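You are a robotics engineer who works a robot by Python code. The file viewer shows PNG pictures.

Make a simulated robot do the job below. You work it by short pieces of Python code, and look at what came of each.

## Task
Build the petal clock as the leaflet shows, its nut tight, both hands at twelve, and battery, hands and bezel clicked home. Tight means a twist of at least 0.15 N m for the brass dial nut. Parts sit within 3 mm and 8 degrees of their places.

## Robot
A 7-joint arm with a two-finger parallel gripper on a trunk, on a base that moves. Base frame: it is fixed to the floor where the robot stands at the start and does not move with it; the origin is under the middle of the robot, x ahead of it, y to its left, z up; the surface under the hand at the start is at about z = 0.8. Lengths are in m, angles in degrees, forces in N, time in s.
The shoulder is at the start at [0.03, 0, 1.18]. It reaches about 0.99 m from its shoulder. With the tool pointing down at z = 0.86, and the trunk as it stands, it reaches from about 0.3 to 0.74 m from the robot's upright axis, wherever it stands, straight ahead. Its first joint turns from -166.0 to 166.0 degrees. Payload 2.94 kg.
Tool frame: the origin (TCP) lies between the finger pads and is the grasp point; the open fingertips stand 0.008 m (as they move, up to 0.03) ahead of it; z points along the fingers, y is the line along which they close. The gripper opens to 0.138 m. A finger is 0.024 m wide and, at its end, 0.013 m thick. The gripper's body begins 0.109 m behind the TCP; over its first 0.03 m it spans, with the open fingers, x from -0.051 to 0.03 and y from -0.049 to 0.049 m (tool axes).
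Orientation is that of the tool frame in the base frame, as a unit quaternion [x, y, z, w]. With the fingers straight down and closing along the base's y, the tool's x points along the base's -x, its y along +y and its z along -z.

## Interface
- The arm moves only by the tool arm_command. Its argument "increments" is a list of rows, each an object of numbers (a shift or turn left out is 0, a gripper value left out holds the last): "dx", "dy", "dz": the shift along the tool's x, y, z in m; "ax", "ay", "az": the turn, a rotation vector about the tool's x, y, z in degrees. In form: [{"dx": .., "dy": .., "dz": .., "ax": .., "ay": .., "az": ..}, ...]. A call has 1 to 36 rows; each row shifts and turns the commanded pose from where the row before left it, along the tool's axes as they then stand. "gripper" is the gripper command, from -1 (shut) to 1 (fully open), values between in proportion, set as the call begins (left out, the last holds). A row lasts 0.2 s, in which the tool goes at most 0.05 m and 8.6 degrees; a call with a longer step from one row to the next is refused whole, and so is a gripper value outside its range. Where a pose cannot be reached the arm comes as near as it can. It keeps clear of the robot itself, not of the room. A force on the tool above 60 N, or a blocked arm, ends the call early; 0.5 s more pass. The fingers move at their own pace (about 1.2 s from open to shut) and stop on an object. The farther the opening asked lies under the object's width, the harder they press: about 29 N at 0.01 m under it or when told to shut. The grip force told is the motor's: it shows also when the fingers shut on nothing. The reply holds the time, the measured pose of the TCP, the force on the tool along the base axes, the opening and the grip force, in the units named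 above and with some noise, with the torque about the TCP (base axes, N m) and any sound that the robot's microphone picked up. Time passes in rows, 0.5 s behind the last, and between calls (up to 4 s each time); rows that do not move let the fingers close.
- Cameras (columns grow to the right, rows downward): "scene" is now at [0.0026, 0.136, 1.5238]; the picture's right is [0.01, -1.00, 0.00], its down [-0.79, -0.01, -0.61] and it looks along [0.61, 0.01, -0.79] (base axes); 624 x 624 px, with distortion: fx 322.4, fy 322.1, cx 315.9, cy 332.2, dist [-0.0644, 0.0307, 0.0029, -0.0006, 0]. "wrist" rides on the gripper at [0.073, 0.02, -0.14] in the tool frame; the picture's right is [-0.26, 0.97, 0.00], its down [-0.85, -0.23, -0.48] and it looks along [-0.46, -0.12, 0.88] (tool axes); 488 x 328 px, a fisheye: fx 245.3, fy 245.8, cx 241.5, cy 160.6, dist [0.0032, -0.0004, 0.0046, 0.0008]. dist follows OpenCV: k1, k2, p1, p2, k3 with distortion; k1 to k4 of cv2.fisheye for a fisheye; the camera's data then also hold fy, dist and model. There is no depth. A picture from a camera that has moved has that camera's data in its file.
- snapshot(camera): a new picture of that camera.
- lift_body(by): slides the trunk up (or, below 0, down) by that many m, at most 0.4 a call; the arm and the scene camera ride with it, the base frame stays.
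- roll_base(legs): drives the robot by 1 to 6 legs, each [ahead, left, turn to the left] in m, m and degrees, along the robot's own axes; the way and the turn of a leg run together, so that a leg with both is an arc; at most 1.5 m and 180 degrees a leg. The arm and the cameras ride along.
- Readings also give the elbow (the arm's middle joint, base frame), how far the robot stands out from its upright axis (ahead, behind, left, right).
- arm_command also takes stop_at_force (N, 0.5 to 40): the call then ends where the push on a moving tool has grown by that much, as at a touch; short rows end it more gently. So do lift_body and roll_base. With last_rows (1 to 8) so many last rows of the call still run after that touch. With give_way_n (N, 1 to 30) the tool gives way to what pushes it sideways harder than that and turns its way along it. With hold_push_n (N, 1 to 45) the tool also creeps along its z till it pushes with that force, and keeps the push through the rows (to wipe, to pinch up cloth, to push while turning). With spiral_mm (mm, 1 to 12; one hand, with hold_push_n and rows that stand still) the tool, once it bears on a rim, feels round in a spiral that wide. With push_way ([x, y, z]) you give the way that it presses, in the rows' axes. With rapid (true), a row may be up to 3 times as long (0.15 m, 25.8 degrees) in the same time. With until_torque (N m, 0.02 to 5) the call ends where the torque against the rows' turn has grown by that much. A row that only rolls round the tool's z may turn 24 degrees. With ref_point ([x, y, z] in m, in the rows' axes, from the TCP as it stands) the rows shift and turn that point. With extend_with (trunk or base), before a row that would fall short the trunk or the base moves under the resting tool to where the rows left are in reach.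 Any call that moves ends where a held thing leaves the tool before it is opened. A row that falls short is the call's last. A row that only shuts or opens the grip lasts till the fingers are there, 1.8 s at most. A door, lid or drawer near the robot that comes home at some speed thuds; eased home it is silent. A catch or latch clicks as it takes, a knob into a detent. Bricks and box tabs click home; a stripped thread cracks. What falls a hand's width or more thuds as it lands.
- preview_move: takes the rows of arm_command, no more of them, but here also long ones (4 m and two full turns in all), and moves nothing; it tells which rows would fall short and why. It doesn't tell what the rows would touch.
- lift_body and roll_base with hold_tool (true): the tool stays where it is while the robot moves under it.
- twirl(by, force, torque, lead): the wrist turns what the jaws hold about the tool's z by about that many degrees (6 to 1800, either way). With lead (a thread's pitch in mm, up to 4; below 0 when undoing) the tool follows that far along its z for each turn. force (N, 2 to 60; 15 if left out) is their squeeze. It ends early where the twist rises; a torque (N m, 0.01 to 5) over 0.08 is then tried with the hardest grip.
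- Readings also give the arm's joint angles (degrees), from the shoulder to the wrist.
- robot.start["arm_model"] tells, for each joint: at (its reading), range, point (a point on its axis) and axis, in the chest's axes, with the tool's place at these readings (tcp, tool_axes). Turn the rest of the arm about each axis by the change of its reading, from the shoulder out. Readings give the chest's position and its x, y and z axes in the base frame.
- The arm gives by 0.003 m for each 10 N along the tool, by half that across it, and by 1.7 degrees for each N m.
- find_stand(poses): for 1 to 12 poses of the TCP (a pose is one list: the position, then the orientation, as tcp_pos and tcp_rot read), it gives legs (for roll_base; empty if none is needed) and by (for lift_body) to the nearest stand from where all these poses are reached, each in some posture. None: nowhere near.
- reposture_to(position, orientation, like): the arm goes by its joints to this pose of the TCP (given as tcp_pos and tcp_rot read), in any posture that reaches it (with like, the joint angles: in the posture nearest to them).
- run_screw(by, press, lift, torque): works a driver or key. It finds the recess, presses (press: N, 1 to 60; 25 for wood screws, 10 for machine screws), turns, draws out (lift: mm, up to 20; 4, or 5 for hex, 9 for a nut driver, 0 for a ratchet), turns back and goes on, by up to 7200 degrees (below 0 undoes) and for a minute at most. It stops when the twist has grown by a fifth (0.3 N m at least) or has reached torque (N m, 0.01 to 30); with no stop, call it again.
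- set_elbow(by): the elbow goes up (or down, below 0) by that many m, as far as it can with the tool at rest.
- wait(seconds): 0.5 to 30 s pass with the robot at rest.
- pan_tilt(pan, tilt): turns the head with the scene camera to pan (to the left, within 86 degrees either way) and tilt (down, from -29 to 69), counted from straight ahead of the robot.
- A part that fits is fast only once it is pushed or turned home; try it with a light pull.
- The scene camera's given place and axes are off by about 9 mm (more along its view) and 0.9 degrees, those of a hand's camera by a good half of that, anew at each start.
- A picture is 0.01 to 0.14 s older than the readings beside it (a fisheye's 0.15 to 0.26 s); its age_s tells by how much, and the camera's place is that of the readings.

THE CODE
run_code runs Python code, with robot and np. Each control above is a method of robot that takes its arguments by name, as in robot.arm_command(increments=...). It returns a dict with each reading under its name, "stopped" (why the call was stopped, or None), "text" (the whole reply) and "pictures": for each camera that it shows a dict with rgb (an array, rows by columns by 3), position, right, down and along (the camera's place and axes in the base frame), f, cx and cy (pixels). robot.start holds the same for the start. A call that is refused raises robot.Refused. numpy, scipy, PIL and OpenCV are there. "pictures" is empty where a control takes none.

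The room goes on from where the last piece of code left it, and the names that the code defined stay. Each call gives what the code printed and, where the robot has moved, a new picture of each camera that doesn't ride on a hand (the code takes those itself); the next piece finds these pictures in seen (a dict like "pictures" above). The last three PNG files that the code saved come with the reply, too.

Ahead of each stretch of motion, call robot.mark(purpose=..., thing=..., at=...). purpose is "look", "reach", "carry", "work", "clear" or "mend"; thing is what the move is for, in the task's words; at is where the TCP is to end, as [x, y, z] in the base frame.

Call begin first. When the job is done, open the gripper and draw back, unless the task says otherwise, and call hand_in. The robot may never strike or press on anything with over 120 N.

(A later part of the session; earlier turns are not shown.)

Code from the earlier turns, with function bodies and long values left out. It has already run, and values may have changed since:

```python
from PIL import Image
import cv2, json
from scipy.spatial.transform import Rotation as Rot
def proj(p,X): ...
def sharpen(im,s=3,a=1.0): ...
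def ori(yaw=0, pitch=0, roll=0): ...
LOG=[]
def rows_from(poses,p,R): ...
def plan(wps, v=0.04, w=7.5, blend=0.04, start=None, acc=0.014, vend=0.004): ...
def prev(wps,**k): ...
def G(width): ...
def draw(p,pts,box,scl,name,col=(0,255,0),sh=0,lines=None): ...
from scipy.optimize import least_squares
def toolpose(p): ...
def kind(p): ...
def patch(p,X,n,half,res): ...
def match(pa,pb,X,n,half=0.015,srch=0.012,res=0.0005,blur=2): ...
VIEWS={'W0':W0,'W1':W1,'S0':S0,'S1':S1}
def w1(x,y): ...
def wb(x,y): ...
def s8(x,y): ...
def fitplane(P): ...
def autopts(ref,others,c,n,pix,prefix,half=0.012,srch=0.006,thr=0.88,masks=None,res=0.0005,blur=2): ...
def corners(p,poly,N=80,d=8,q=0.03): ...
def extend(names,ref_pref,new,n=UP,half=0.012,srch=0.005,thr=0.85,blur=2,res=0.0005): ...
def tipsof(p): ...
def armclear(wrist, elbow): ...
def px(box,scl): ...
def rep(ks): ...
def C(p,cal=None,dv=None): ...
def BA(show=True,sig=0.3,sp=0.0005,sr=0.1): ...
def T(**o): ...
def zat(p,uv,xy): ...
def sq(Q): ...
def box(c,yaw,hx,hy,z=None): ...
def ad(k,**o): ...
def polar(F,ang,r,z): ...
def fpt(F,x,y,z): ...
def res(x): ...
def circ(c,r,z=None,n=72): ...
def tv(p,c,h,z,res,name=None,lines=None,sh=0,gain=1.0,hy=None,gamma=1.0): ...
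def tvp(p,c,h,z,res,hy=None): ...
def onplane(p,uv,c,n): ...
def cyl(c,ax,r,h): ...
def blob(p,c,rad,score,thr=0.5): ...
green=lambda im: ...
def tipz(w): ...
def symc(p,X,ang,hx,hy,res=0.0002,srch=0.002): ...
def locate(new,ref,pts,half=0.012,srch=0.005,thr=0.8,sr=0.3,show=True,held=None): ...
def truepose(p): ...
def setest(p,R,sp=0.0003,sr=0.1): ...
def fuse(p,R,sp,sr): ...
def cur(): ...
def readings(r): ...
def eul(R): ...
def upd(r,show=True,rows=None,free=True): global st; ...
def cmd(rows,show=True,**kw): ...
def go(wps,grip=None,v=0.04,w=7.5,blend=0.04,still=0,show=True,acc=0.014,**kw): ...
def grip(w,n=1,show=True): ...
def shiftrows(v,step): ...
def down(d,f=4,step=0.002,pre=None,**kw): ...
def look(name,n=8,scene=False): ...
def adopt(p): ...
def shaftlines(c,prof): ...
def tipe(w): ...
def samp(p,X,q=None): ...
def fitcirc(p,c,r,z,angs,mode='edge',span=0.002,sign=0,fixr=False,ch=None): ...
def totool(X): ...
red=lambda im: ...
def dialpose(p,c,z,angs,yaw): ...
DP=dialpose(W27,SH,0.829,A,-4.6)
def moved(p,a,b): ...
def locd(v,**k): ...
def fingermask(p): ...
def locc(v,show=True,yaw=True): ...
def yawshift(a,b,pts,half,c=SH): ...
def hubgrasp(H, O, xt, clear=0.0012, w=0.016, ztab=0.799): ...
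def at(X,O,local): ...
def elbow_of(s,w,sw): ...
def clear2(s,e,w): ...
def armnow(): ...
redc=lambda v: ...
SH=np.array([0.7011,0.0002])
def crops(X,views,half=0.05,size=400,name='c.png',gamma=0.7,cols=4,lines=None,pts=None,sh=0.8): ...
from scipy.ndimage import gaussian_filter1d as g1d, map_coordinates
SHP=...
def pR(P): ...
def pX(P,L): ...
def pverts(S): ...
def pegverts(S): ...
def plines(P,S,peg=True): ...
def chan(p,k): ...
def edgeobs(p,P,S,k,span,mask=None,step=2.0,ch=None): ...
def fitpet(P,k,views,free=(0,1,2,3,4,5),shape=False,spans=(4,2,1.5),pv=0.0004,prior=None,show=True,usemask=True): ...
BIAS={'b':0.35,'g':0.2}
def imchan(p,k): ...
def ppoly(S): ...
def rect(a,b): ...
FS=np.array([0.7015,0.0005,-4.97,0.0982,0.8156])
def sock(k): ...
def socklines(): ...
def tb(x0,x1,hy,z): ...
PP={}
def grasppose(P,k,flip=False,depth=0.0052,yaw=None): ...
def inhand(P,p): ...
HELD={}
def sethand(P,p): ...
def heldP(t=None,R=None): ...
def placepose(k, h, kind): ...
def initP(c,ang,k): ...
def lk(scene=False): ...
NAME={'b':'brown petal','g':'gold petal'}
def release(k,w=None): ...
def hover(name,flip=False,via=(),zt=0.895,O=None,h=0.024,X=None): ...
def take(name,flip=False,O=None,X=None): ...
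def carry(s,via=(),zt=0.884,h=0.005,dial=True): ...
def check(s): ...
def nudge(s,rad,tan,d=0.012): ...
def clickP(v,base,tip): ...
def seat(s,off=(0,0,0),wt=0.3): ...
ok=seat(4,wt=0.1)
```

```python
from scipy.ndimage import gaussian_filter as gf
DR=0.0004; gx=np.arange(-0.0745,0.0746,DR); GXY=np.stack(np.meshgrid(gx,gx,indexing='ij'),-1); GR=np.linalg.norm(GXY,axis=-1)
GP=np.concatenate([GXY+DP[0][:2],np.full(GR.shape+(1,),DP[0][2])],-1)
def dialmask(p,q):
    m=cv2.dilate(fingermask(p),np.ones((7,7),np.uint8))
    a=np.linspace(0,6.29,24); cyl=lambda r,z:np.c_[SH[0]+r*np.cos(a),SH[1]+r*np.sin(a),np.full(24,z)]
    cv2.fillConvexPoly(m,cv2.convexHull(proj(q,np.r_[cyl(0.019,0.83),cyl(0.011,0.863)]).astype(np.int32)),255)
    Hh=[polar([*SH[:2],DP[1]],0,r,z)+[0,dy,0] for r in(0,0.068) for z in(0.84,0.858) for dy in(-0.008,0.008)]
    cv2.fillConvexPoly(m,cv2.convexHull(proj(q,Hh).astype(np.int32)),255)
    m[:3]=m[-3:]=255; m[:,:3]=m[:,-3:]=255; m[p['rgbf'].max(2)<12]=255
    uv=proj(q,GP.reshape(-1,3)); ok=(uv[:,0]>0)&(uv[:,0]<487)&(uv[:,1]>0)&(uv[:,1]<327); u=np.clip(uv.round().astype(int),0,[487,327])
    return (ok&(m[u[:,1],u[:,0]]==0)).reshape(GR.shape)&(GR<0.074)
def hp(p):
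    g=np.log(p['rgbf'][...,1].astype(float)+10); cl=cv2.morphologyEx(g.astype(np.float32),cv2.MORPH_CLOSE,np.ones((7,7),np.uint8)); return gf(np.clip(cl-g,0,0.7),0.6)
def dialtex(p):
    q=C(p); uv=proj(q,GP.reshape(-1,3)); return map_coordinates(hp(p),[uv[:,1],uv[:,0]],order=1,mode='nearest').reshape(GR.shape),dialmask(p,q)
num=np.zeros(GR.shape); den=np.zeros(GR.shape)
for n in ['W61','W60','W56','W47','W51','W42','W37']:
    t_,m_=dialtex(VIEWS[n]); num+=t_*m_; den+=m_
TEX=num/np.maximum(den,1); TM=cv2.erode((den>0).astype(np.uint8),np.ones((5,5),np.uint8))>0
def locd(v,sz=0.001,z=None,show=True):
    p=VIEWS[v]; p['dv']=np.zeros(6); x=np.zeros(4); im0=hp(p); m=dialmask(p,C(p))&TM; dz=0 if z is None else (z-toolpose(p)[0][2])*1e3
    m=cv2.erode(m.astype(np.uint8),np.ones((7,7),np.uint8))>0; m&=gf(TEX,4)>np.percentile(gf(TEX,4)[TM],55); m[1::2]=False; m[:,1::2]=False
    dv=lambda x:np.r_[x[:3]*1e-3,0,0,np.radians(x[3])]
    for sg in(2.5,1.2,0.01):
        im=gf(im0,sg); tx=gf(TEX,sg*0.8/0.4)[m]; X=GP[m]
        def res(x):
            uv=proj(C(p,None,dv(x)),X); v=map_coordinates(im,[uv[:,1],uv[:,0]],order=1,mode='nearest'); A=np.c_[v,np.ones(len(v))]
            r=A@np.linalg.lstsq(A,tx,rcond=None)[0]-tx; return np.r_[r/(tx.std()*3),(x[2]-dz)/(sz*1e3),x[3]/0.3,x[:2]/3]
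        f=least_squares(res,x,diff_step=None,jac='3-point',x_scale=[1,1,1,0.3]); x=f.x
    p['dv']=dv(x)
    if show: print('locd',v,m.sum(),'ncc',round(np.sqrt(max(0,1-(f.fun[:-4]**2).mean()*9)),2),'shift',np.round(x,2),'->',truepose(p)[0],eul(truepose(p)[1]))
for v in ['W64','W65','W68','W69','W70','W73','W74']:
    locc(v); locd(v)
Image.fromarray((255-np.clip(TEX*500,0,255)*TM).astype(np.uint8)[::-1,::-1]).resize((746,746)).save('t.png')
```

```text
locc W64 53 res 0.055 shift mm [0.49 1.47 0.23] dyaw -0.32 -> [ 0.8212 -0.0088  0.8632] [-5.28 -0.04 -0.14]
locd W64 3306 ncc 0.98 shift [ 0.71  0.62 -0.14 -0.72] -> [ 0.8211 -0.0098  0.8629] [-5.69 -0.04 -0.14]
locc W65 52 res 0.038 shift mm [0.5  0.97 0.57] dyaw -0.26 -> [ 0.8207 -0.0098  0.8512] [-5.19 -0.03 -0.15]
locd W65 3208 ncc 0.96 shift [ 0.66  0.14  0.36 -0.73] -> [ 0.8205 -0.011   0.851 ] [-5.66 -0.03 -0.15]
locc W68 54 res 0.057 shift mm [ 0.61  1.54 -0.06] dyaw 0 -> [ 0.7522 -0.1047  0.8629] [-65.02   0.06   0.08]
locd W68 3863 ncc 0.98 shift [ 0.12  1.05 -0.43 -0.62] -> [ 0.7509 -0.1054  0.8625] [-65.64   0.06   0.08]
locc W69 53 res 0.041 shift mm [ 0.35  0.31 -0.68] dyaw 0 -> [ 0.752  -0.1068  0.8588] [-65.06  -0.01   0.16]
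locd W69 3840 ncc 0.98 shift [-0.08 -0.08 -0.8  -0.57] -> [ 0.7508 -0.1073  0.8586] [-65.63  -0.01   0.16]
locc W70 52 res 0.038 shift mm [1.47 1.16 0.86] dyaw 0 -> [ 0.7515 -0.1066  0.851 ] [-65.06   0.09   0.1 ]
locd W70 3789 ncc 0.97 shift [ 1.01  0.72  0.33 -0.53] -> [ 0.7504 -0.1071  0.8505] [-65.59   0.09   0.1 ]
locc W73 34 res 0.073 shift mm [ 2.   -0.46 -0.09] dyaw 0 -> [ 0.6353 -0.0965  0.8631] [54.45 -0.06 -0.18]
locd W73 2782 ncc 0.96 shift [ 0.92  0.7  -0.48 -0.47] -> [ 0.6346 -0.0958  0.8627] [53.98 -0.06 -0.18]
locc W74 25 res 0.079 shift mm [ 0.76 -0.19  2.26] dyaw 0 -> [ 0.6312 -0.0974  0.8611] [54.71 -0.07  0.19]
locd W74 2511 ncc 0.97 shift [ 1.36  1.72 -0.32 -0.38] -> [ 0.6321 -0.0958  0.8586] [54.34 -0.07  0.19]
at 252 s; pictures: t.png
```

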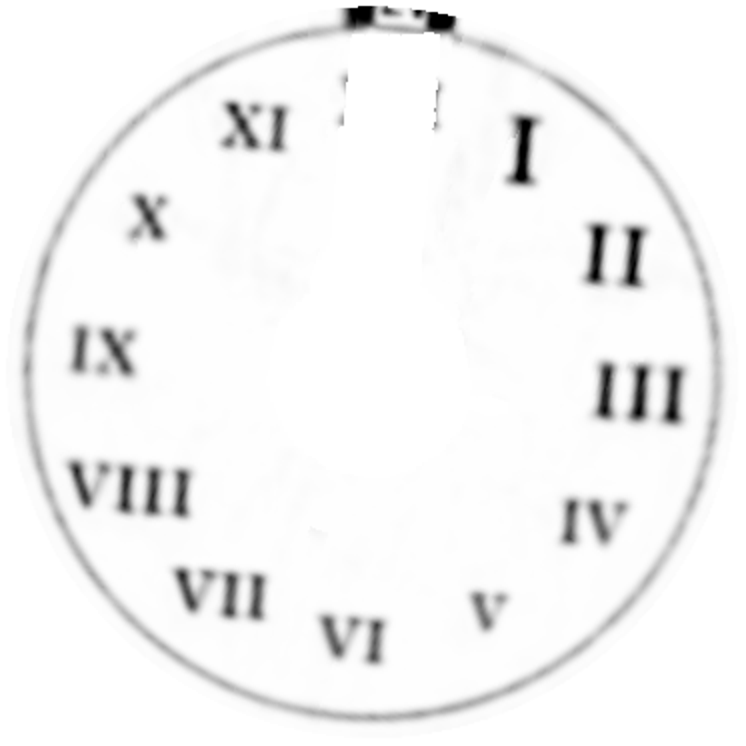

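```python
def rimfit(p,k):
    # centre of a socket's top rim: a bright, coloured square band
    q=C(p); c=sock(k); Rk=Rot.from_euler('z',FS[2]-30*k,degrees=True); hx=0.0062; hy=0.0062 if k%2 else 0.0102
    uv=proj(q,[c+Rk.apply([a*0.01,b*(hy+0.004),0]) for a in(-1,0,1) for b in(-1,0,1)]).round().astype(int)
    if uv.min()<2 or uv[:,0].max()>485 or uv[:,1].max()>325 or fingermask(p)[uv[:,1],uv[:,0]].any(): return None
    im=p['rgbf'][...,0].astype(float)+p['rgbf'][...,1]-1.2*p['rgbf'][...,2]; ts=np.linspace(-0.0028,0.0028,29); o=[]
    for ax,h,hh in((0,hx,hy),(1,hy,hx)):
        e=[]
        for sg in(-1,1):
            L=np.zeros((29,7,3)); L[...,ax]=(sg*h+ts)[:,None]; L[...,1-ax]=np.linspace(-hh+0.002,hh-0.002,7)[None]
            u=proj(q,c+Rk.apply(L.reshape(-1,3))); v=g1d(map_coordinates(im,[u[:,1],u[:,0]],order=1).reshape(29,7).mean(1),3,mode='nearest'); i=v[1:-1].argmax()+1
            den=v[i-1]-2*v[i]+v[i+1]; e.append(ts[i]+(np.clip(0.5*(v[i-1]-v[i+1])/den,-1,1) if den<0 else 0)*0.0002)
        o.append((np.mean(e),(e[1]-e[0])/2+h))
    return np.array(o)*1000
for v in ['W37','W42','W47','W51','W56','W60','W61','W64','W65','W68','W70','W73','W74']:
    old=VIEWS[v]['dv'].copy(); locd(v); out=[]
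    for k in range(1,12,2):
        o=rimfit(VIEWS[v],k)
        if o is not None: out.append((k,np.round(o[:,0],1).tolist(),np.round(o[:,1],1).tolist()))
    print('    ',out)
```

```text
locd W37 5146 ncc 0.98 shift [ 1.13  1.29 -0.04 -0.4 ] -> [0.7006 0.0002 0.871 ] [8.56 0.2  0.37]
     [(3, [0.4, -0.9], [5.9, 6.7]), (5, [0.0, -1.1], [5.9, 6.8]), (7, [0.5, -1.7], [5.9, 7.0]), (9, [1.1, -1.2], [6.0, 6.5])]
locd W42 5741 ncc 0.98 shift [ 0.59  0.01 -0.42  0.28] -> [0.7003 0.0006 0.871 ] [-22.52   0.15   0.62]
     [(1, [1.7, 0.0], [5.9, 6.4]), (5, [0.5, 1.2], [6.0, 6.8]), (9, [0.1, 0.1], [6.0, 6.7])]
locd W47 5706 ncc 0.99 shift [ 1.94 -0.28  0.05  0.15] -> [ 0.7048 -0.0002  0.901 ] [176.21   9.05  -0.07]
     [(3, [0.6, -1.0], [5.8, 6.8]), (9, [0.8, 1.0], [5.8, 6.7]), (11, [-0.4, 0.8], [5.8, 6.8])]
locd W51 5757 ncc 0.98 shift [2.12 0.48 0.45 0.02] -> [0.7055 0.0007 0.9093] [176.16   9.54  -0.03]
     [(3, [0.4, -1.2], [5.8, 6.8]), (9, [0.8, 0.9], [5.6, 6.6]), (11, [-0.4, 0.6], [5.8, 6.7])]
locd W56 5938 ncc 0.98 shift [1.52 0.25 0.31 0.35] -> [0.7032 0.0008 0.8997] [-6.37 -0.   -0.07]
     [(3, [0.7, 0.6], [5.8, 6.6]), (5, [0.1, 0.7], [6.0, 6.8]), (9, [0.3, 0.0], [6.1, 6.6])]
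locd W60 5649 ncc 0.99 shift [ 1.18  0.81 -0.03 -0.31] -> [ 0.7012 -0.0005  0.9128] [-6.89  0.    0.19]
     [(3, [0.3, -0.3], [5.8, 6.7]), (5, [-0.3, -0.7], [5.9, 6.8]), (9, [0.6, -1.2], [5.9, 6.6])]
locd W61 5681 ncc 0.99 shift [ 0.17  0.37  0.11 -0.31] -> [ 0.7012 -0.0005  0.9128] [-6.89  0.    0.19]
     [(3, [0.3, -0.3], [5.8, 6.7]), (5, [-0.3, -0.7], [5.9, 6.8]), (9, [0.6, -1.2], [5.9, 6.6])]
locd W64 3306 ncc 0.98 shift [ 0.71  0.62 -0.14 -0.72] -> [ 0.8211 -0.0098  0.8629] [-5.69 -0.04 -0.14]
     [(1, [0.1, -1.6], [5.7, 6.7]), (3, [0.4, -2.0], [5.7, 7.0]), (11, [0.1, -0.9], [5.7, 6.7])]
locd W65 3208 ncc 0.96 shift [ 0.66  0.14  0.36 -0.73] -> [ 0.8205 -0.011   0.851 ] [-5.66 -0.03 -0.15]
     [(1, [0.1, -1.6], [5.8, 6.8]), (3, [0.5, -2.0], [5.8, 7.0]), (11, [0.1, -0.9], [5.8, 6.7])]
locd W68 3863 ncc 0.98 shift [ 0.12  1.05 -0.43 -0.62] -> [ 0.7509 -0.1054  0.8625] [-65.64   0.06   0.08]
     [(1, [-0.2, -0.9], [5.7, 6.5]), (3, [-0.1, -2.0], [5.9, 7.0]), (5, [0.8, -2.0], [5.9, 7.0])]
locd W70 3789 ncc 0.97 shift [ 1.01  0.72  0.33 -0.53] -> [ 0.7504 -0.1071  0.8505] [-65.59   0.09   0.1 ]
     [(1, [-0.2, -0.8], [5.7, 6.6]), (3, [-0.1, -2.0], [5.8, 7.0]), (5, [0.7, -2.0], [5.9, 7.0])]
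locd W73 2782 ncc 0.96 shift [ 0.92  0.7  -0.48 -0.47] -> [ 0.6346 -0.0958  0.8627] [53.98 -0.06 -0.18]
     []
locd W74 2511 ncc 0.97 shift [ 1.36  1.72 -0.32 -0.38] -> [ 0.6321 -0.0958  0.8586] [54.34 -0.07  0.19]
     []
at 252 s; pictures: none, as the robot has not moved
```

```python
def buildtex(vs):
    global TEX,TM
    num=np.zeros(GR.shape); den=np.zeros(GR.shape)
    for n in vs: t_,m_=dialtex(VIEWS[n]); num+=t_*m_; den+=m_
    TEX=num/np.maximum(den,1); TM=cv2.erode((den>0).astype(np.uint8),np.ones((5,5),np.uint8))>0
for v in['W60','W61']: locc(v,False)
buildtex(['W60','W61'])
for v in ['W64','W65','W68','W69','W70']: locd(v)
buildtex(['W60','W61','W64','W68','W70'])
for v in ['W61','W64','W65','W68','W69','W70','W73','W74']:
    locd(v); out=[]
    for k in range(1,12,2):
        o=rimfit(VIEWS[v],k)
        if o is not None: out.append((k,np.round(o[:,0],1).tolist()))
    print('    ',out)
def pegerr(s,P): return np.round(Rot.from_euler('z',30*s-FS[2],degrees=True).apply(pX(P,[SHP[HELD['k']]['peg'][0],0,0])-sock(s))*1000,1)
print(pegerr(4,heldP(*truepose(VIEWS['W73']))),pegerr(4,heldP(*truepose(VIEWS['W74']))))
```

```text
locd W64 424 ncc 0.95 shift [ 0.49  1.42  0.06 -0.06] -> [ 0.8212 -0.0082  0.8631] [-5.02 -0.04 -0.14]
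locd W65 390 ncc 0.95 shift [ 0.68  0.65 -0.05 -0.02] -> [ 0.8209 -0.0096  0.8505] [-4.96 -0.03 -0.15]
locd W68 1742 ncc 0.94 shift [ 0.56  1.61  0.1  -0.06] -> [ 0.7521 -0.1047  0.863 ] [-65.08   0.06   0.08]
locd W69 1719 ncc 0.94 shift [ 0.4   0.4  -0.24 -0.08] -> [ 0.7519 -0.1067  0.8592] [-65.14  -0.01   0.16]
locd W70 1671 ncc 0.93 shift [ 1.25  1.14  0.47 -0.06] -> [ 0.7512 -0.1066  0.8506] [-65.12   0.09   0.1 ]
locd W61 5507 ncc 0.99 shift [-0.   -0.   -0.02  0.01] -> [ 0.7012 -0.0005  0.9126] [-6.57  0.    0.19]
     [(3, [0.2, 0.1]), (5, [-0.3, -0.2]), (9, [0.6, -0.6])]
locd W64 3215 ncc 1.0 shift [ 0.47  1.41  0.09 -0.1 ] -> [ 0.8212 -0.0083  0.8631] [-5.06 -0.04 -0.14]
     [(1, [-0.0, -0.4]), (3, [0.4, -0.9]), (11, [0.2, 0.4])]
locd W65 3145 ncc 0.99 shift [ 0.42  0.92  0.58 -0.11] -> [ 0.8206 -0.0094  0.8512] [-5.05 -0.03 -0.15]
     [(1, [0.0, -0.4]), (3, [0.5, -0.8]), (11, [0.2, 0.4])]
locd W68 3719 ncc 0.99 shift [ 0.48  1.55 -0.12 -0.07] -> [ 0.7519 -0.1047  0.8628] [-65.1    0.06   0.08]
     [(1, [-0.2, 0.2]), (3, [-0.1, -1.0]), (5, [0.9, -1.2])]
locd W69 3696 ncc 0.99 shift [ 0.29  0.42 -0.5  -0.05] -> [ 0.7518 -0.1067  0.8589] [-65.11  -0.01   0.16]
     [(1, [-0.3, 0.3]), (3, [-0.2, -0.9]), (5, [0.8, -1.3])]
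locd W70 3646 ncc 0.99 shift [ 1.37  1.21  0.65 -0.01] -> [ 0.7514 -0.1065  0.8508] [-65.07   0.09   0.1 ]
     [(1, [-0.2, 0.3]), (3, [-0.1, -1.0]), (5, [0.8, -1.2])]
locd W73 2669 ncc 0.95 shift [ 1.75 -0.32 -0.06 -0.04] -> [ 0.6351 -0.0964  0.8631] [54.41 -0.06 -0.18]
     []
locd W74 2402 ncc 0.95 shift [2.18 0.66 0.14 0.06] -> [ 0.6326 -0.0965  0.859 ] [54.77 -0.07  0.19]
     []
[-1.5  1.3 20.8] [-0.  -1.  16.6]
at 252 s; pictures: none, as the robot has not moved
```

```python
def check(s,pic=True):
    k=HELD['k']; n,p=lk(); locd(n); adopt(p)
    P=fitpet(heldP(),k,[n],free=(0,1,2,3),pv=1e-6,show=False)
    z=heldP()[2]; e=pegerr(s,heldP())
    print('top z',round(z,4),round(P[2],4),'peg rad/tan mm',e[:2],pegerr(s,P)[:2],'yaw err',round((P[3]-FS[2]+30*s+180)%360-180,1))
    if pic: crops(pX(P,[0.015,0,-0.003]),[n],0.075,700,'d.png',cols=1,lines=plines(P,SHP[k],False)+socklines())
    return z<0.8265 and P[2]<0.828
adopt(VIEWS['W74'])
ok=nudge(4,-0.0001,0.001); print(ok)
```

```text
stopped in row 4: th [0.6, 0.4, -1.2] [0.6313, -0.0973, 0.8586]
locd W75 2391 ncc 0.95 shift [2.19 0.33 0.2  0.1 ] -> [ 0.633  -0.0967  0.8585] [54.81 -0.07  0.25]
top z 0.8317 0.8339 peg rad/tan mm [-0.1 -0.5] [-0.  -0.4] yaw err -0.2
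False
at 254 s; pictures: scene, d.png
```

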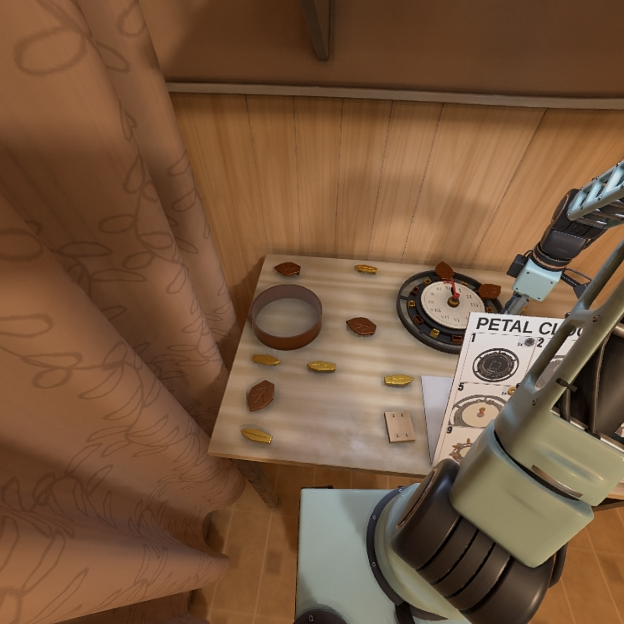

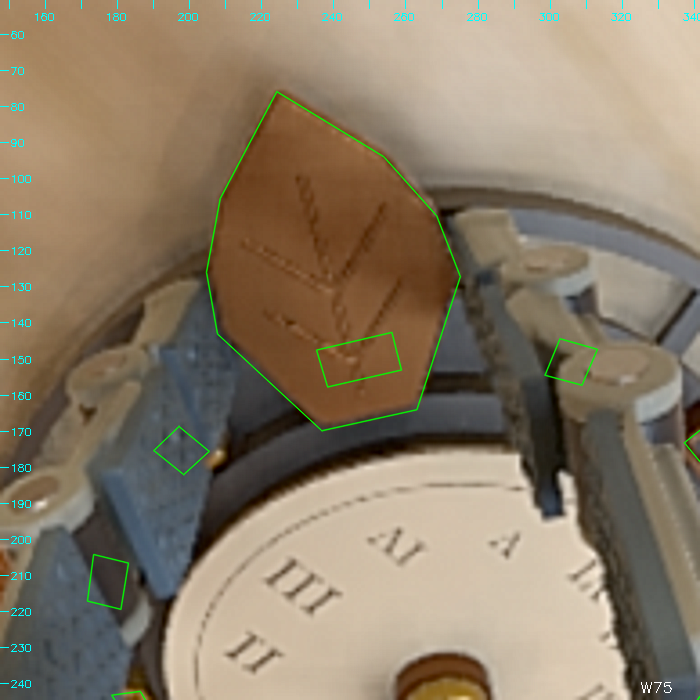

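```python
ims=[]
for v in ['W72','W73','W75']:
    p=VIEWS[v]; P=heldP(*truepose(p)); q=dict(C(p),rgb=np.clip(255*(p['rgbf']/255)**0.7,0,255).astype(np.uint8))
    ims.append(draw(q,None,(195,65,285,180),5.5,None,sh=0.5,lines=plines(P,SHP['b'],False)))
Image.fromarray(np.hstack(ims)).save('c.png')
p=VIEWS['W75']; q=dict(C(p),rgb=np.clip(255*(p['rgbf']/255)**0.7,0,255).astype(np.uint8))
draw(q,None,(130,120,400,290),5,'d.png',sh=0.5,lines=socklines()+[box(sock(k),FS[2]-30*k,0.0075,0.0075) for k in(1,3,5,7)]+plines(PP['b3']*0+np.r_[sock(2)[:2]-0.006*np.array([np.cos(np.radians(-65)),np.sin(np.radians(-65))]),0.824,-65,0,0],SHP['b'],False));
```

```text
at 254 s; pictures: c.png, d.png
```

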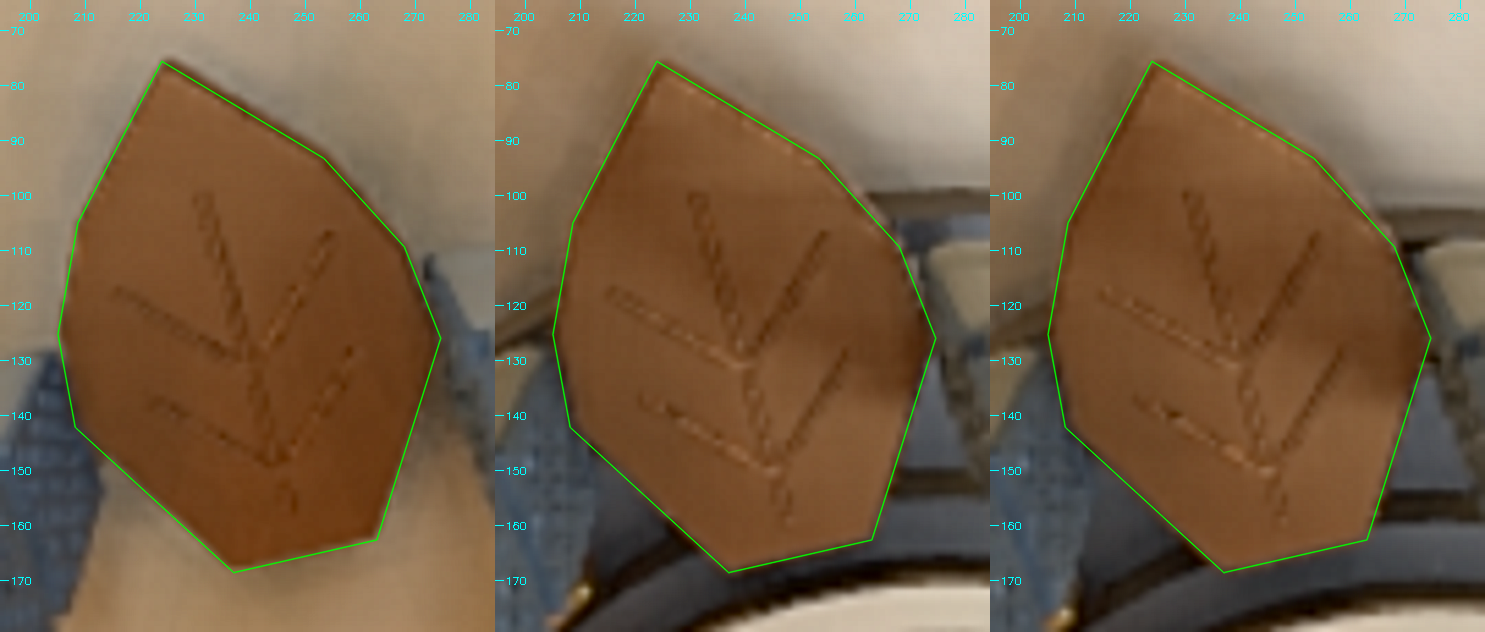

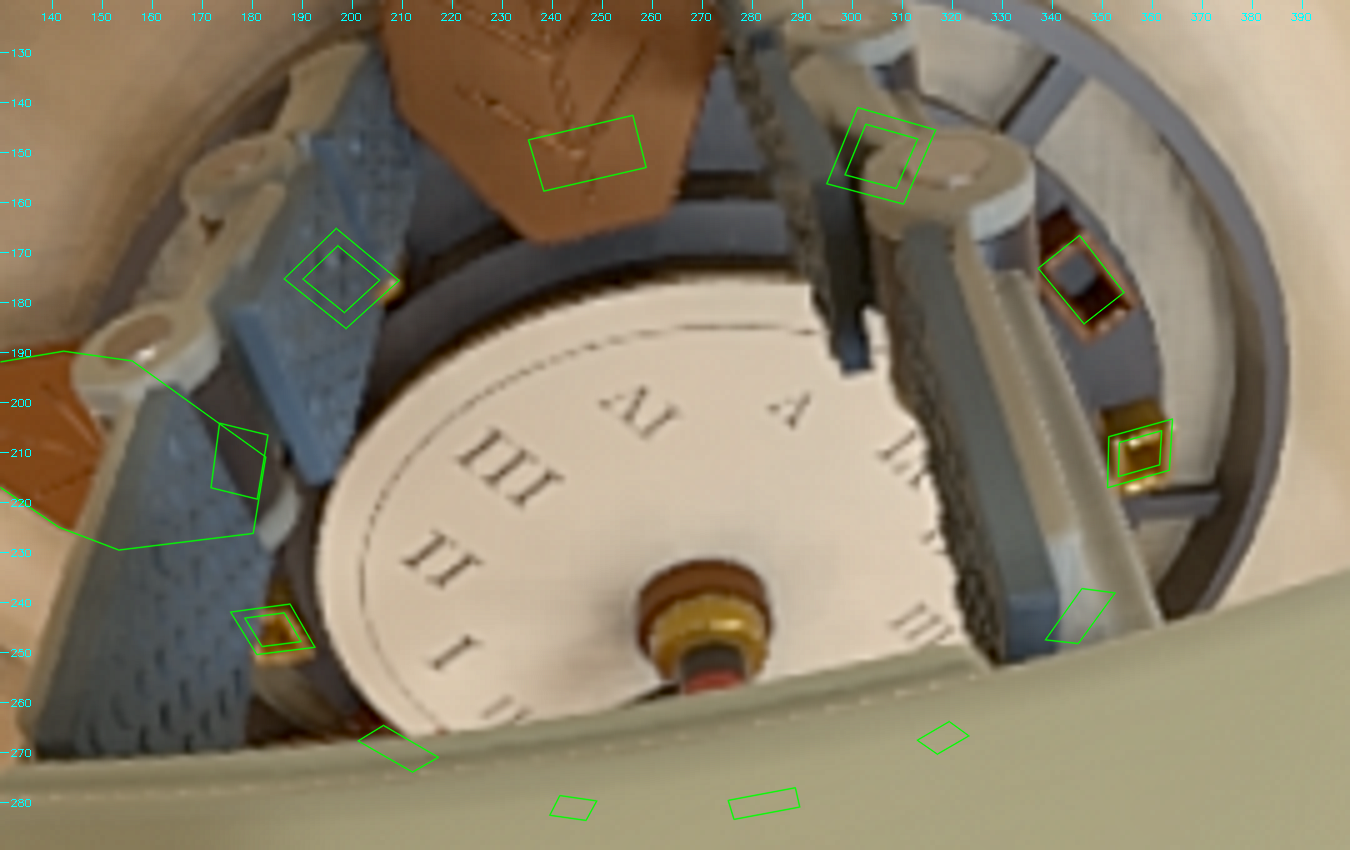

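```python
ok=nudge(4,-0.0008,0.0005); print(ok)
```

```text
stopped in row 8: th [0.1, -0.4, 0.6] [0.6317, -0.0978, 0.8505]
locd W76 2221 ncc 0.96 shift [ 1.23  0.57  0.08 -0.05] -> [ 0.6335 -0.0967  0.8513] [54.69 -0.14  0.15]
top z 0.8245 0.8276 peg rad/tan mm [-0.4 -0.1] [-0.1 -0.1] yaw err -0.2
True
at 256 s; pictures: scene, d.png
```

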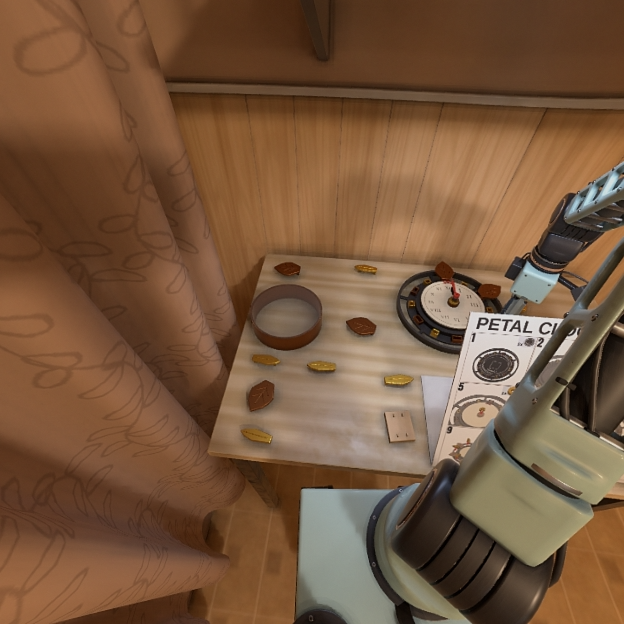

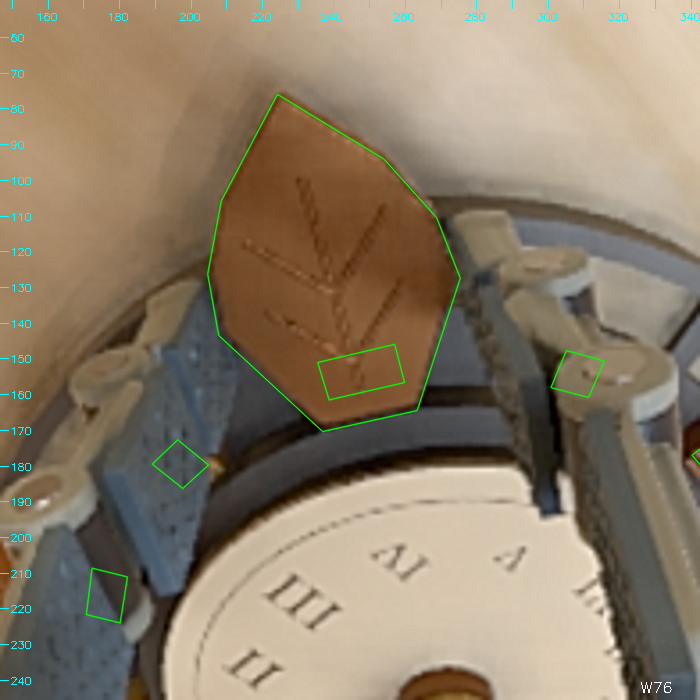

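```python
X,O=grasppose(PP['b4'],'b'); print(X,eul(O))
release('b')
hover('b4',via=[([0.625,0.05,0.90],ori(80)),([0.58,0.24,0.90],ori(115))],zt=0.895)
```

```text
[0.4605 0.4455 0.8412] [152.78  -0.     0.  ]
t 256.4 est [ 0.6335 -0.0967  0.8513] [54.69 -0.14  0.15] inn [-1.3 -0.5 -0.1] F [-0.21, -0.14, 0.41] T [0.01, 0.02, -0.01] open 0.0655 g 0.1 |  
t 260.7 est [0.46   0.4452 0.8658] [152.86  -0.18   0.01] inn [-0.9 -0.4  0.9] F [-0.52, 0.11, 0.44] T [0.01, -0.01, 0.01] open 0.0655 g 0.0 |  
elbow [0.342  0.2281 1.3853] swivel 14.9 clear shelf,leaflet [0.112 0.218] q [-6.2, 21.0, 42.2, 127.1, -22.7, 39.2, -88.6]
fit b [0.485  0.4329 0.8151] [152.83   0.     0.  ] n [93] med px 0.1 off
at 261 s; pictures: scene, c.png
```

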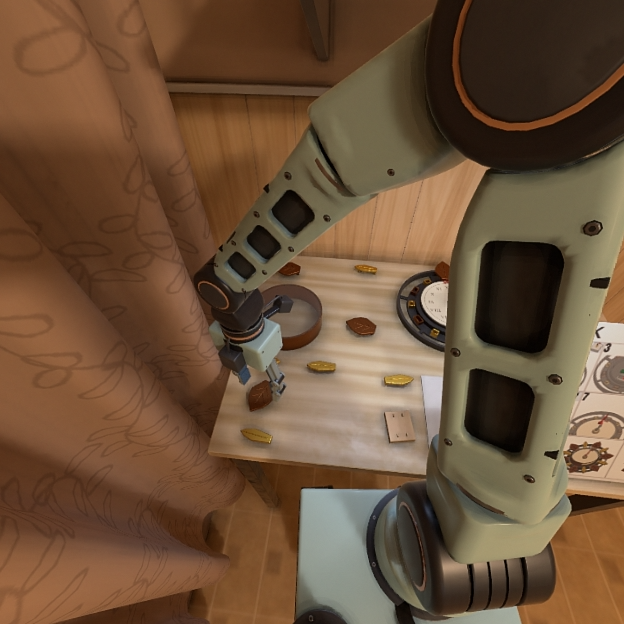

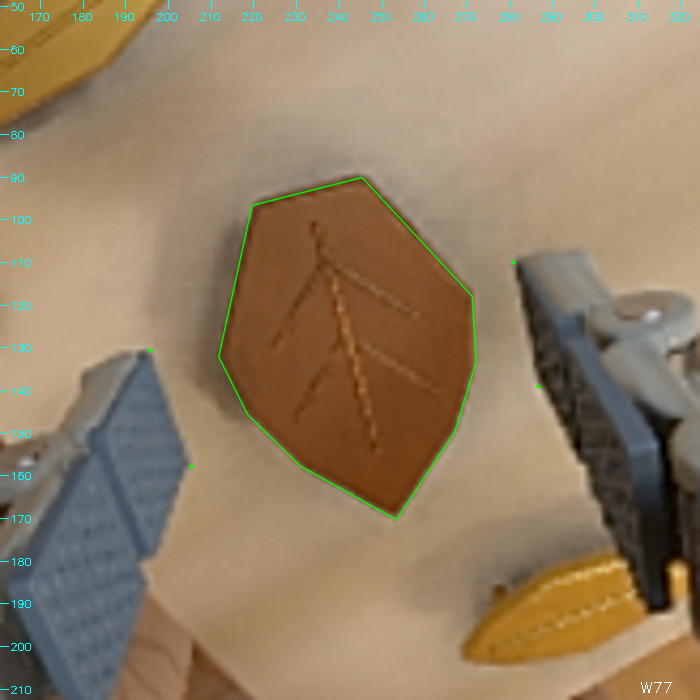

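```python
take('b4')
X,O=placepose(6,0.008,'b'); t,R=cur()
prev([([t[0],t[1],0.884],None),([0.58,0.21,0.886],ori(165)),([X[0],X[1]+0.012,0.884],O),(X-[0,0,0.015],O)])
for l in LOG:
    q=l['joint angles']
    if q[6]<-120: print(l['t'],l['tcp_pos'],q,l['elbow'])
print(robot.start['arm_model'])
```

```text
t 262.0 est [0.4604 0.4449 0.8412] [152.88  -0.15  -0.01] inn [-1.4 -0.8  0.4] F [-0.6, -0.1, -0.2] T [0.04, -0.01, -0.03] open 0.0655 g 0.1 |  
t 262.9 est [0.4604 0.4449 0.8412] [152.88  -0.15  -0.01] inn [-0.4  1.1  0.4] F [-0.06, 0.1, -0.01] T [0.03, 0.02, -0.02] open 0.0521 g 28.9 |  
fit b [0.4848 0.4327 0.814 ] [152.96   0.     0.  ] n [96] med px 0.13 off  
in hand (array([27.25, -0.29, 27.23]), array([-0.01, -0.15, -0.08]))
every row is in reach
{'at': [-15.64, 8.89, -0.51, 114.49, 0.1, 56.62, 15.08], 'range': [[-164.0, 164.0], [-84.0, 118.0], [-147.0, 147.0], [2.0, 147.0], [-164.0, 164.0], [-115.0, 115.0], [-172.0, 172.0]], 'point': [[0.03, 0.0, -0.14], [0.03, 0.0, 0.0], [0.0461, 0.0045, 0.1067], [0.1162, 0.0238, 0.3504], [0.2247, 0.0531, 0.3173], [0.4166, 0.1048, 0.1864], [0.4166, 0.1048, 0.1164]], 'axis': [[0.0, 0.0, -1.0], [-0.2696, 0.963, 0.0], [0.1489, 0.0417, 0.988], [-0.2611, 0.9653, -0.0014], [0.8062, 0.2173, -0.5502], [-0.2602, 0.9655, 0.0001], [-0.0001, 0.0001, -1.0]], 'slides': [False, False, False, False, False, False, False], 'tcp': [0.4165, 0.1049, -0.0856], 'tool_axes': [[-1.0, 0.0, 0.0001], [0.0, 1.0, 0.0001], [-0.0001, 0.0001, -1.0]]}
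at 263 s; pictures: scene
```

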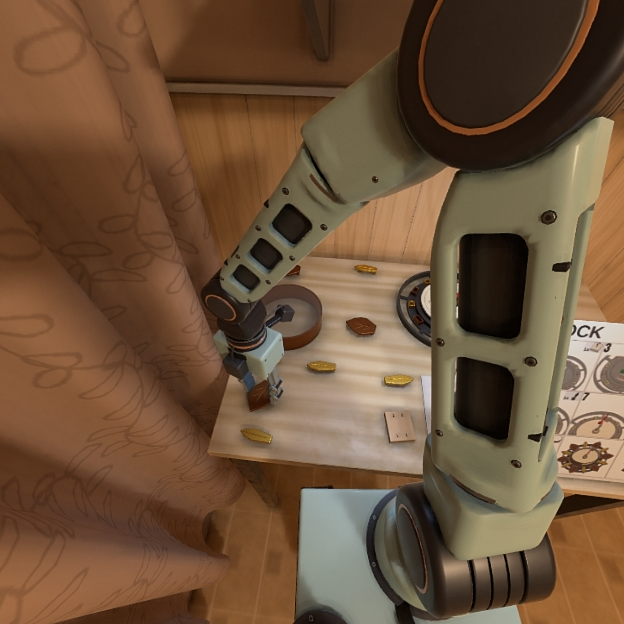

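```python
for l in LOG:
    y=eul(Rot.from_quat(l['tcp_rot']))[0]
    if abs(y)>100: print(l['t'],l['tcp_pos'],round(y),l['joint angles'],l['elbow'])
```

```text
75.0 [0.7011, -0.0019, 0.8961] 115 [34.3, 69.8, 60.6, 79.1, -62.3, 67.2, -81.5] [0.4113, -0.1596, 1.289]
76.6 [0.7005, -0.0013, 0.8802] 115 [33.8, 71.0, 59.4, 78.8, -63.0, 65.8, -81.2] [0.4147, -0.1547, 1.2842]
78.5 [0.7024, -0.0015, 0.8748] 115 [33.9, 72.0, 60.0, 78.6, -64.1, 66.0, -80.9] [0.4159, -0.1583, 1.2734]
83.2 [0.7019, 0.002, 0.8738] -125 [6.3, 55.1, 8.7, 78.3, -9.5, 47.4, 130.5] [0.4262, -0.021, 1.3589]
83.8 [0.7016, 0.0013, 0.8736] -125 [6.1, 55.2, 8.5, 78.4, -9.6, 47.2, 130.7] [0.4232, -0.0201, 1.3565]
123.0 [0.6997, -0.0007, 0.8716] -111 [-7.5, 55.5, -13.9, 79.3, 16.5, 47.1, 98.8] [0.4274, 0.0414, 1.3581]
185.3 [0.7032, -0.0, 0.9012] 176 [-18.5, 65.2, -39.5, 65.0, 37.7, 71.4, 163.1] [0.4378, 0.0982, 1.3082]
187.6 [0.7003, 0.0018, 0.8854] 176 [-18.4, 66.5, -39.0, 64.8, 38.0, 70.7, 163.1] [0.4414, 0.0968, 1.2967]
190.1 [0.7014, -0.0004, 0.8778] 176 [-18.1, 67.5, -38.7, 64.3, 38.2, 70.2, 163.2] [0.4398, 0.0953, 1.2926]
191.2 [0.7014, -0.0006, 0.8783] 176 [-18.1, 67.3, -38.7, 64.4, 38.1, 70.2, 163.1] [0.4426, 0.0969, 1.2932]
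192.0 [0.703, 0.0003, 0.8797] 176 [-18.1, 67.3, -38.8, 64.3, 38.1, 70.3, 163.2] [0.4434, 0.0946, 1.2968]
193.3 [0.7035, 0.0002, 0.9081] 176 [-18.3, 65.0, -39.5, 63.9, 37.0, 72.9, 163.7] [0.4345, 0.0934, 1.3091]
195.6 [0.7037, -0.0005, 0.9096] 176 [-18.9, 56.4, -43.0, 60.2, 33.6, 84.5, 165.5] [0.413, 0.0851, 1.2396]
260.7 [0.4602, 0.4449, 0.8657] 153 [-6.2, 21.0, 42.2, 127.1, -22.7, 39.2, -88.6] [0.342, 0.2281, 1.3853]
262.0 [0.4599, 0.4444, 0.8412] 153 [-9.0, 24.3, 39.2, 127.8, -26.8, 35.8, -85.2] [0.3564, 0.2363, 1.3809]
262.9 [0.4598, 0.4447, 0.8413] 153 [-8.4, 24.4, 39.6, 127.8, -26.2, 35.7, -85.8] [0.3573, 0.2368, 1.3769]
at 263 s; pictures: none, as the robot has not moved
```

```python
def carry(s,via=(),zt=0.884,h=0.008):
    k=HELD['k']; X,O=placepose(s,h,k); t,R=cur()
    robot.mark(purpose='carry',thing=NAME[k],at=(X-[0,0,h+0.0075]).tolist())
    d=np.array((via[-1][0] if via else t)[:2])-X[:2]; d=d/np.linalg.norm(d)*0.012
    r=go([([t[0],t[1],zt],None),*via,([X[0]+d[0],X[1]+d[1],max(X[2]+0.018,zt-0.008)],O),(X,O)],still=2,blend=0.03)
    assert not r['stopped']
    n,p=lk(); armnow(); locd(n); adopt(p)
    P=fitpet(heldP(),k,[n],free=(0,1,2,3),pv=1e-6); print('in hand',inhand(P,p),'peg',pegerr(s,heldP()),pegerr(s,P))
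    crops(pX(P,[0.015,0,-0.003]),[n],0.075,1000,'c.png',cols=1,lines=plines(heldP(),SHP[k])+socklines())
    HELD['P']=P; HELD['n']=n
carry(6,via=[([0.585,0.21,0.886],ori(165))])
```

```text
t 266.8 est [0.5816 0.0101 0.8653] [174.72   0.2   -0.29] inn [-1.4 -0.8 -2. ] F [-0.18, 0.07, -0.5] T [0.01, 0.01, 0.02] open 0.0521 g 28.7 |  
elbow [ 0.302  -0.0057  1.3446] swivel 28.0 clear shelf,leaflet [0.101 0.086] q [67.6, 35.0, 53.6, 115.0, -37.1, 49.3, -168.0]
locd W79 3793 ncc 0.97 shift [ 1.34  0.64 -0.15 -0.06] -> [0.5829 0.0108 0.8652] [174.66   0.2   -0.29]
fit b [0.6087 0.0096 0.8363] [175.53  -0.2   -0.29] n [79] med px 0.23 off  
in hand (array([25.82, -1.07, 28.8 ]), array([-0.  , -0.  , -0.86])) peg [-0.4 -0.3 22.3] [ 1.1 -1.  20.7]
at 267 s; pictures: scene, c.png
```

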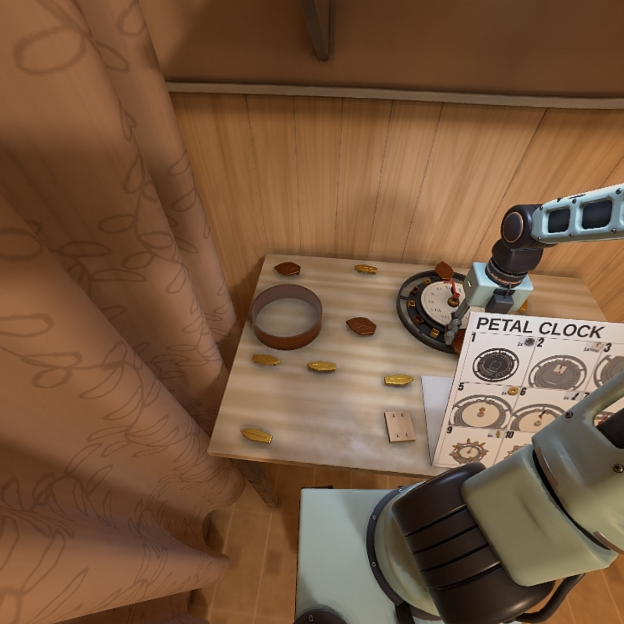

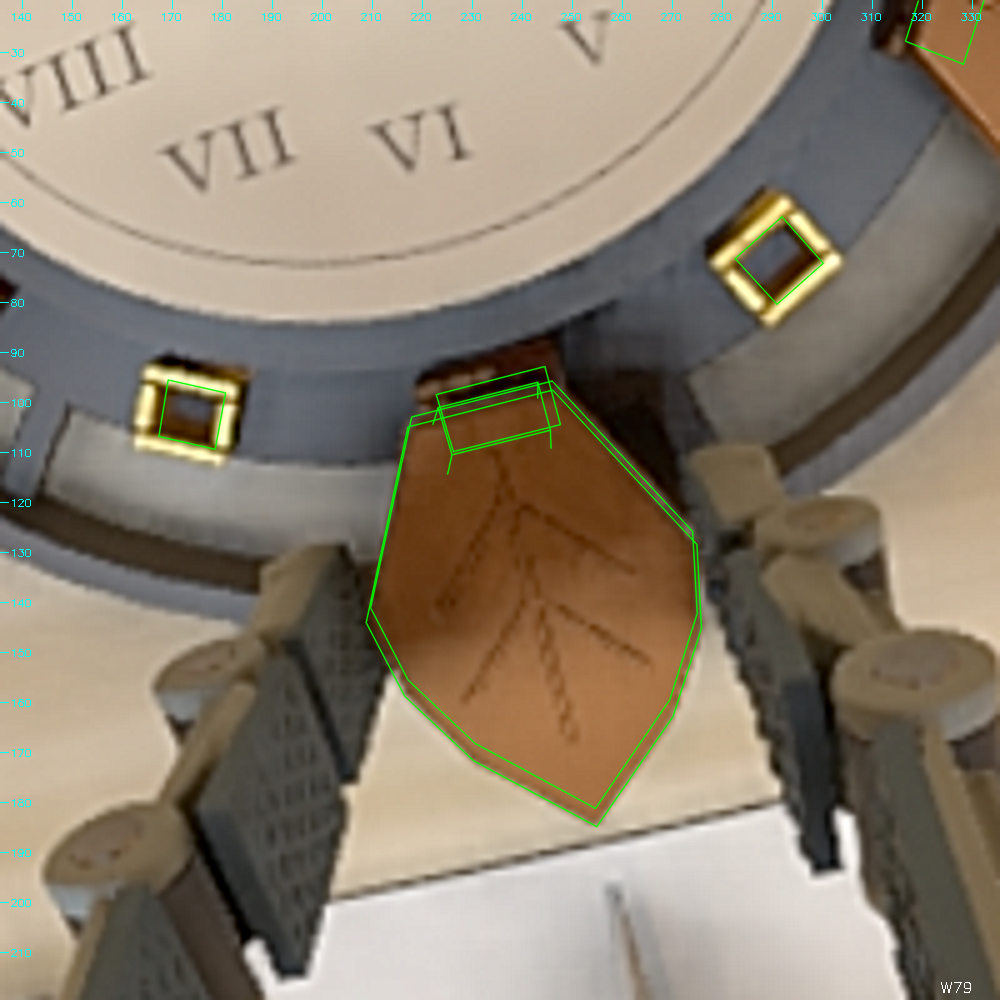

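```python
def imchan(p,k):
    f=p['rgbf'].astype(float)
    if k=='b': return -f[...,2]
    if k=='g': return f[...,0]-f[...,2]
    return 400*np.clip((f[...,0]-f[...,2])/(f[...,0]+f[...,2]+20),0.08,0.40)
SHP['sg']=dict(poly=rect(0.0070,0.0070),t=0.0075,peg=[0,1e-4,1e-4,1e-4]); BIAS['sg']=0.3
def sockfit(v,k,z=None,show=False):
    c=sock(k); p=VIEWS[v]; uv=proj(C(p),[c+[a*0.011,b*0.011,0] for a in(-1,0,1) for b in(-1,0,1)]).round().astype(int)
    if uv.min()<3 or uv[:,0].max()>484 or uv[:,1].max()>324 or fingermask(p)[uv[:,1],uv[:,0]].any(): return None
    P=fitpet([c[0],c[1],z or c[2],FS[2]-30*k,0,0],'sg',[v],free=(0,1),pv=1e-6,spans=(2,1.5),show=show)
    return P
for v in ['W61','W64','W65','W68','W69','W70','W75','W79','W47','W51']:
    out=[]
    for k in range(1,12,2):
        P=sockfit(v,k)
        if P is not None:
            d=(C(VIEWS[v])['position']-sock(k)); out.append((k,np.round((P[:2]-sock(k)[:2])*1000,2).tolist(),np.round(d[:2]/d[2],2).tolist()))
    print(v,out)
crops(sock(5),['W79','W61','W68'],0.02,450,'c.png',cols=3,lines=plines(sockfit('W79',5,show=True),SHP['sg']),sh=0)
```

```text
W61 [(3, [-1.21, -0.83], [-0.24, 0.51]), (5, [0.53, 1.48], [0.1, 0.28]), (9, [-0.45, 0.19], [-0.31, -0.3])]
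W64 [(1, [0.95, 0.74], [-0.14, 0.38]), (3, [-0.16, -1.92], [0.33, 0.6]), (11, [1.17, -1.22], [-0.19, -0.13])]
W65 [(1, [0.94, 0.7], [-0.15, 0.4]), (3, [-0.35, -1.32], [0.34, 0.63]), (11, [0.51, -1.38], [-0.2, -0.15])]
W68 [(1, [-0.75, -1.28], [-0.22, 0.11]), (3, [0.8, -0.31], [0.25, 0.33]), (5, [-1.74, -0.59], [0.67, 0.03])]
W69 [(1, [2.82, 2.83], [-0.23, 0.1]), (3, [0.95, -0.32], [0.25, 0.32]), (5, [-1.73, -0.42], [0.68, 0.02])]
W70 [(1, [-0.02, 0.07], [-0.24, 0.11]), (3, [0.65, -0.28], [0.26, 0.34]), (5, [-1.69, -0.73], [0.71, 0.02])]
W75 []
W79 [(5, [-0.52, -1.36], [0.19, 0.14]), (7, [1.05, -0.68], [0.15, -0.37]), (9, [-0.15, 1.92], [-0.31, -0.59])]
W47 [(3, [0.21, -1.03], [0.46, 0.34]), (9, [-0.81, 1.85], [0.39, -0.57]), (11, [0.69, 0.41], [0.01, -0.31])]
W51 [(3, [0.21, -0.97], [0.46, 0.33]), (9, [0.94, 1.76], [0.38, -0.55]), (11, [1.26, -0.29], [0.02, -0.3])]
fit sg [ 0.612  -0.0424  0.8156] [-154.97    0.      0.  ] n [21] med px 0.12 off
at 267 s; pictures: c.png
```

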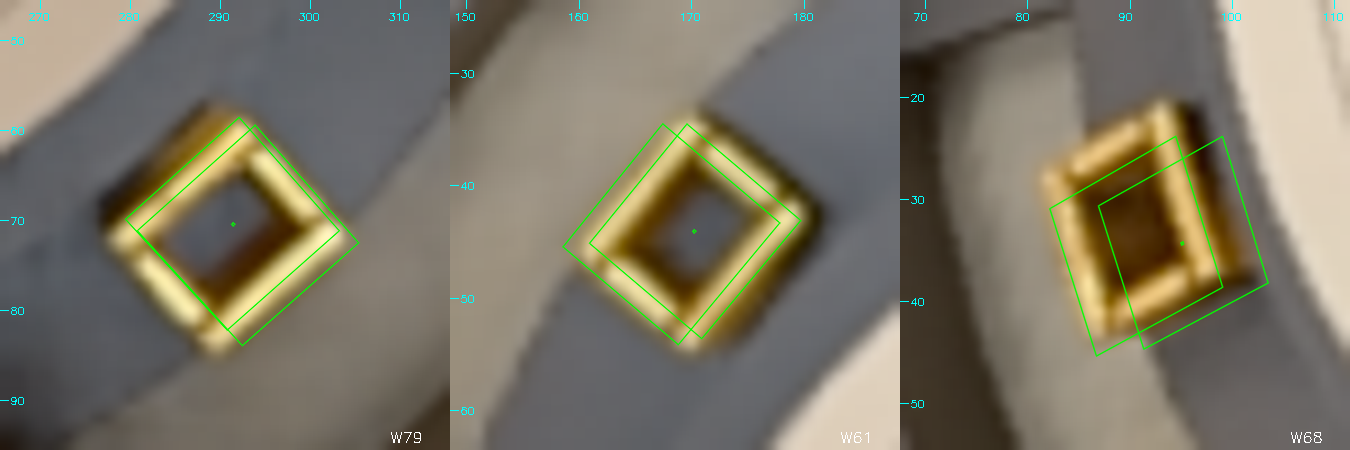

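```python
def rimfit(p,k,z=None):
    q=C(p); c=sock(k)*[1,1,0]+[0,0,z or FS[4]]; Rk=Rot.from_euler('z',FS[2]-30*k,degrees=True); hx=0.0058; hy=0.0067 if k%2 else 0.0105
    uv=proj(q,[c+Rk.apply([a*0.009,b*(hy+0.003),0]) for a in(-1,0,1) for b in(-1,0,1)]).round().astype(int)
    if uv.min()<2 or uv[:,0].max()>485 or uv[:,1].max()>325 or fingermask(p)[uv[:,1],uv[:,0]].any(): return None
    im=p['rgbf'][...,0].astype(float)+p['rgbf'][...,1]; ts=np.linspace(-0.004,0.004,41); o=[]; con=[]
    for ax,h,hh in((0,hx,hy),(1,hy,hx)):
        e=[]
        for sg in(-1,1):
            L=np.zeros((41,7,3)); L[...,ax]=(sg*h+ts)[:,None]; L[...,1-ax]=np.linspace(-hh+0.0025,hh-0.0025,7)[None]
            u=proj(q,c+Rk.apply(L.reshape(-1,3))); v=map_coordinates(im,[u[:,1],u[:,0]],order=1).reshape(41,7).mean(1)
            d=g1d(v,1.5,order=1,mode='nearest'); w=d[:-12]-d[12:]; i=w[3:-3].argmax()+3
            def pk(a,j): 
                j=j-3+a[j-3:j+4].argmax(); j=min(max(j,1),39); den=a[j-1]-2*a[j]+a[j+1]; return ts[j]+(np.clip(0.5*(a[j-1]-a[j+1])/den,-1,1) if den<0 else 0)*0.0002
            e.append((pk(d,i)+pk(-d,i+12))/2); con.append(min(d[i],-d[i+12]))
        o.append((np.mean(e),(e[1]-e[0])/2+h))
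    return np.array(o)*1000,min(con)
RIM=[]
for v in ['W61','W64','W65','W68','W69','W70','W75','W76','W79']:
    out=[]
    for k in range(12):
        o=rimfit(VIEWS[v],k)
        if o is not None and o[1]>3:
            d=Rot.from_euler('z',30*k-FS[2],degrees=True).apply(C(VIEWS[v])['position']-sock(k)); RIM.append((v,k,*o[0][:,0],*(d[:2]/d[2]),o[1]))
            print(v,k,np.round(o[0][:,0],2),np.round(o[0][:,1],2),np.round(d[:2]/d[2],2),round(o[1]))
```

```text
W61 5 [-0.28 -0.19] [5.86 6.83] [-0.2  -0.21] 18
W61 6 [-0.36 -0.53] [ 5.86 10.39] [-0.13 -0.08] 5
W61 7 [-0.01 -0.79] [5.89 6.86] [-0.12  0.07] 28
W64 1 [-0.13 -0.48] [5.61 6.93] [-0.33  0.23] 14
W64 3 [ 0.26 -0.93] [5.68 6.88] [-0.62  0.27] 13
W64 11 [0.28 0.39] [5.54 6.92] [-0.22 -0.04] 15
W65 1 [-0.09 -0.42] [5.64 6.92] [-0.35  0.24] 11
W65 3 [ 0.32 -0.91] [5.68 6.92] [-0.66  0.29] 11
W65 11 [-0.    0.42] [5.81 6.87] [-0.25 -0.05] 16
W68 1 [-0.25  0.3 ] [5.7  6.85] [-0.24 -0.04] 11
W68 3 [-0.18 -0.96] [5.85 6.94] [-0.35  0.22] 16
W68 5 [ 0.85 -1.2 ] [5.82 6.87] [-0.62  0.25] 16
W69 1 [-0.36  0.44] [5.77 6.83] [-0.24 -0.05] 13
W69 3 [-0.24 -0.95] [5.82 6.94] [-0.34  0.22] 16
W69 5 [ 0.73 -1.31] [5.84 6.87] [-0.63  0.27] 12
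W70 1 [-0.2   0.38] [5.56 6.88] [-0.26 -0.05] 13
W70 3 [-0.22 -0.91] [5.82 6.94] [-0.36  0.23] 19
W70 5 [ 0.76 -1.23] [5.84 6.88] [-0.65  0.28] 18
W79 5 [-0.09 -0.37] [5.84 6.9 ] [-0.23 -0.04] 30
W79 7 [ 0.51 -1.04] [5.91 6.88] [-0.33  0.22] 24
at 267 s; pictures: none, as the robot has not moved
```

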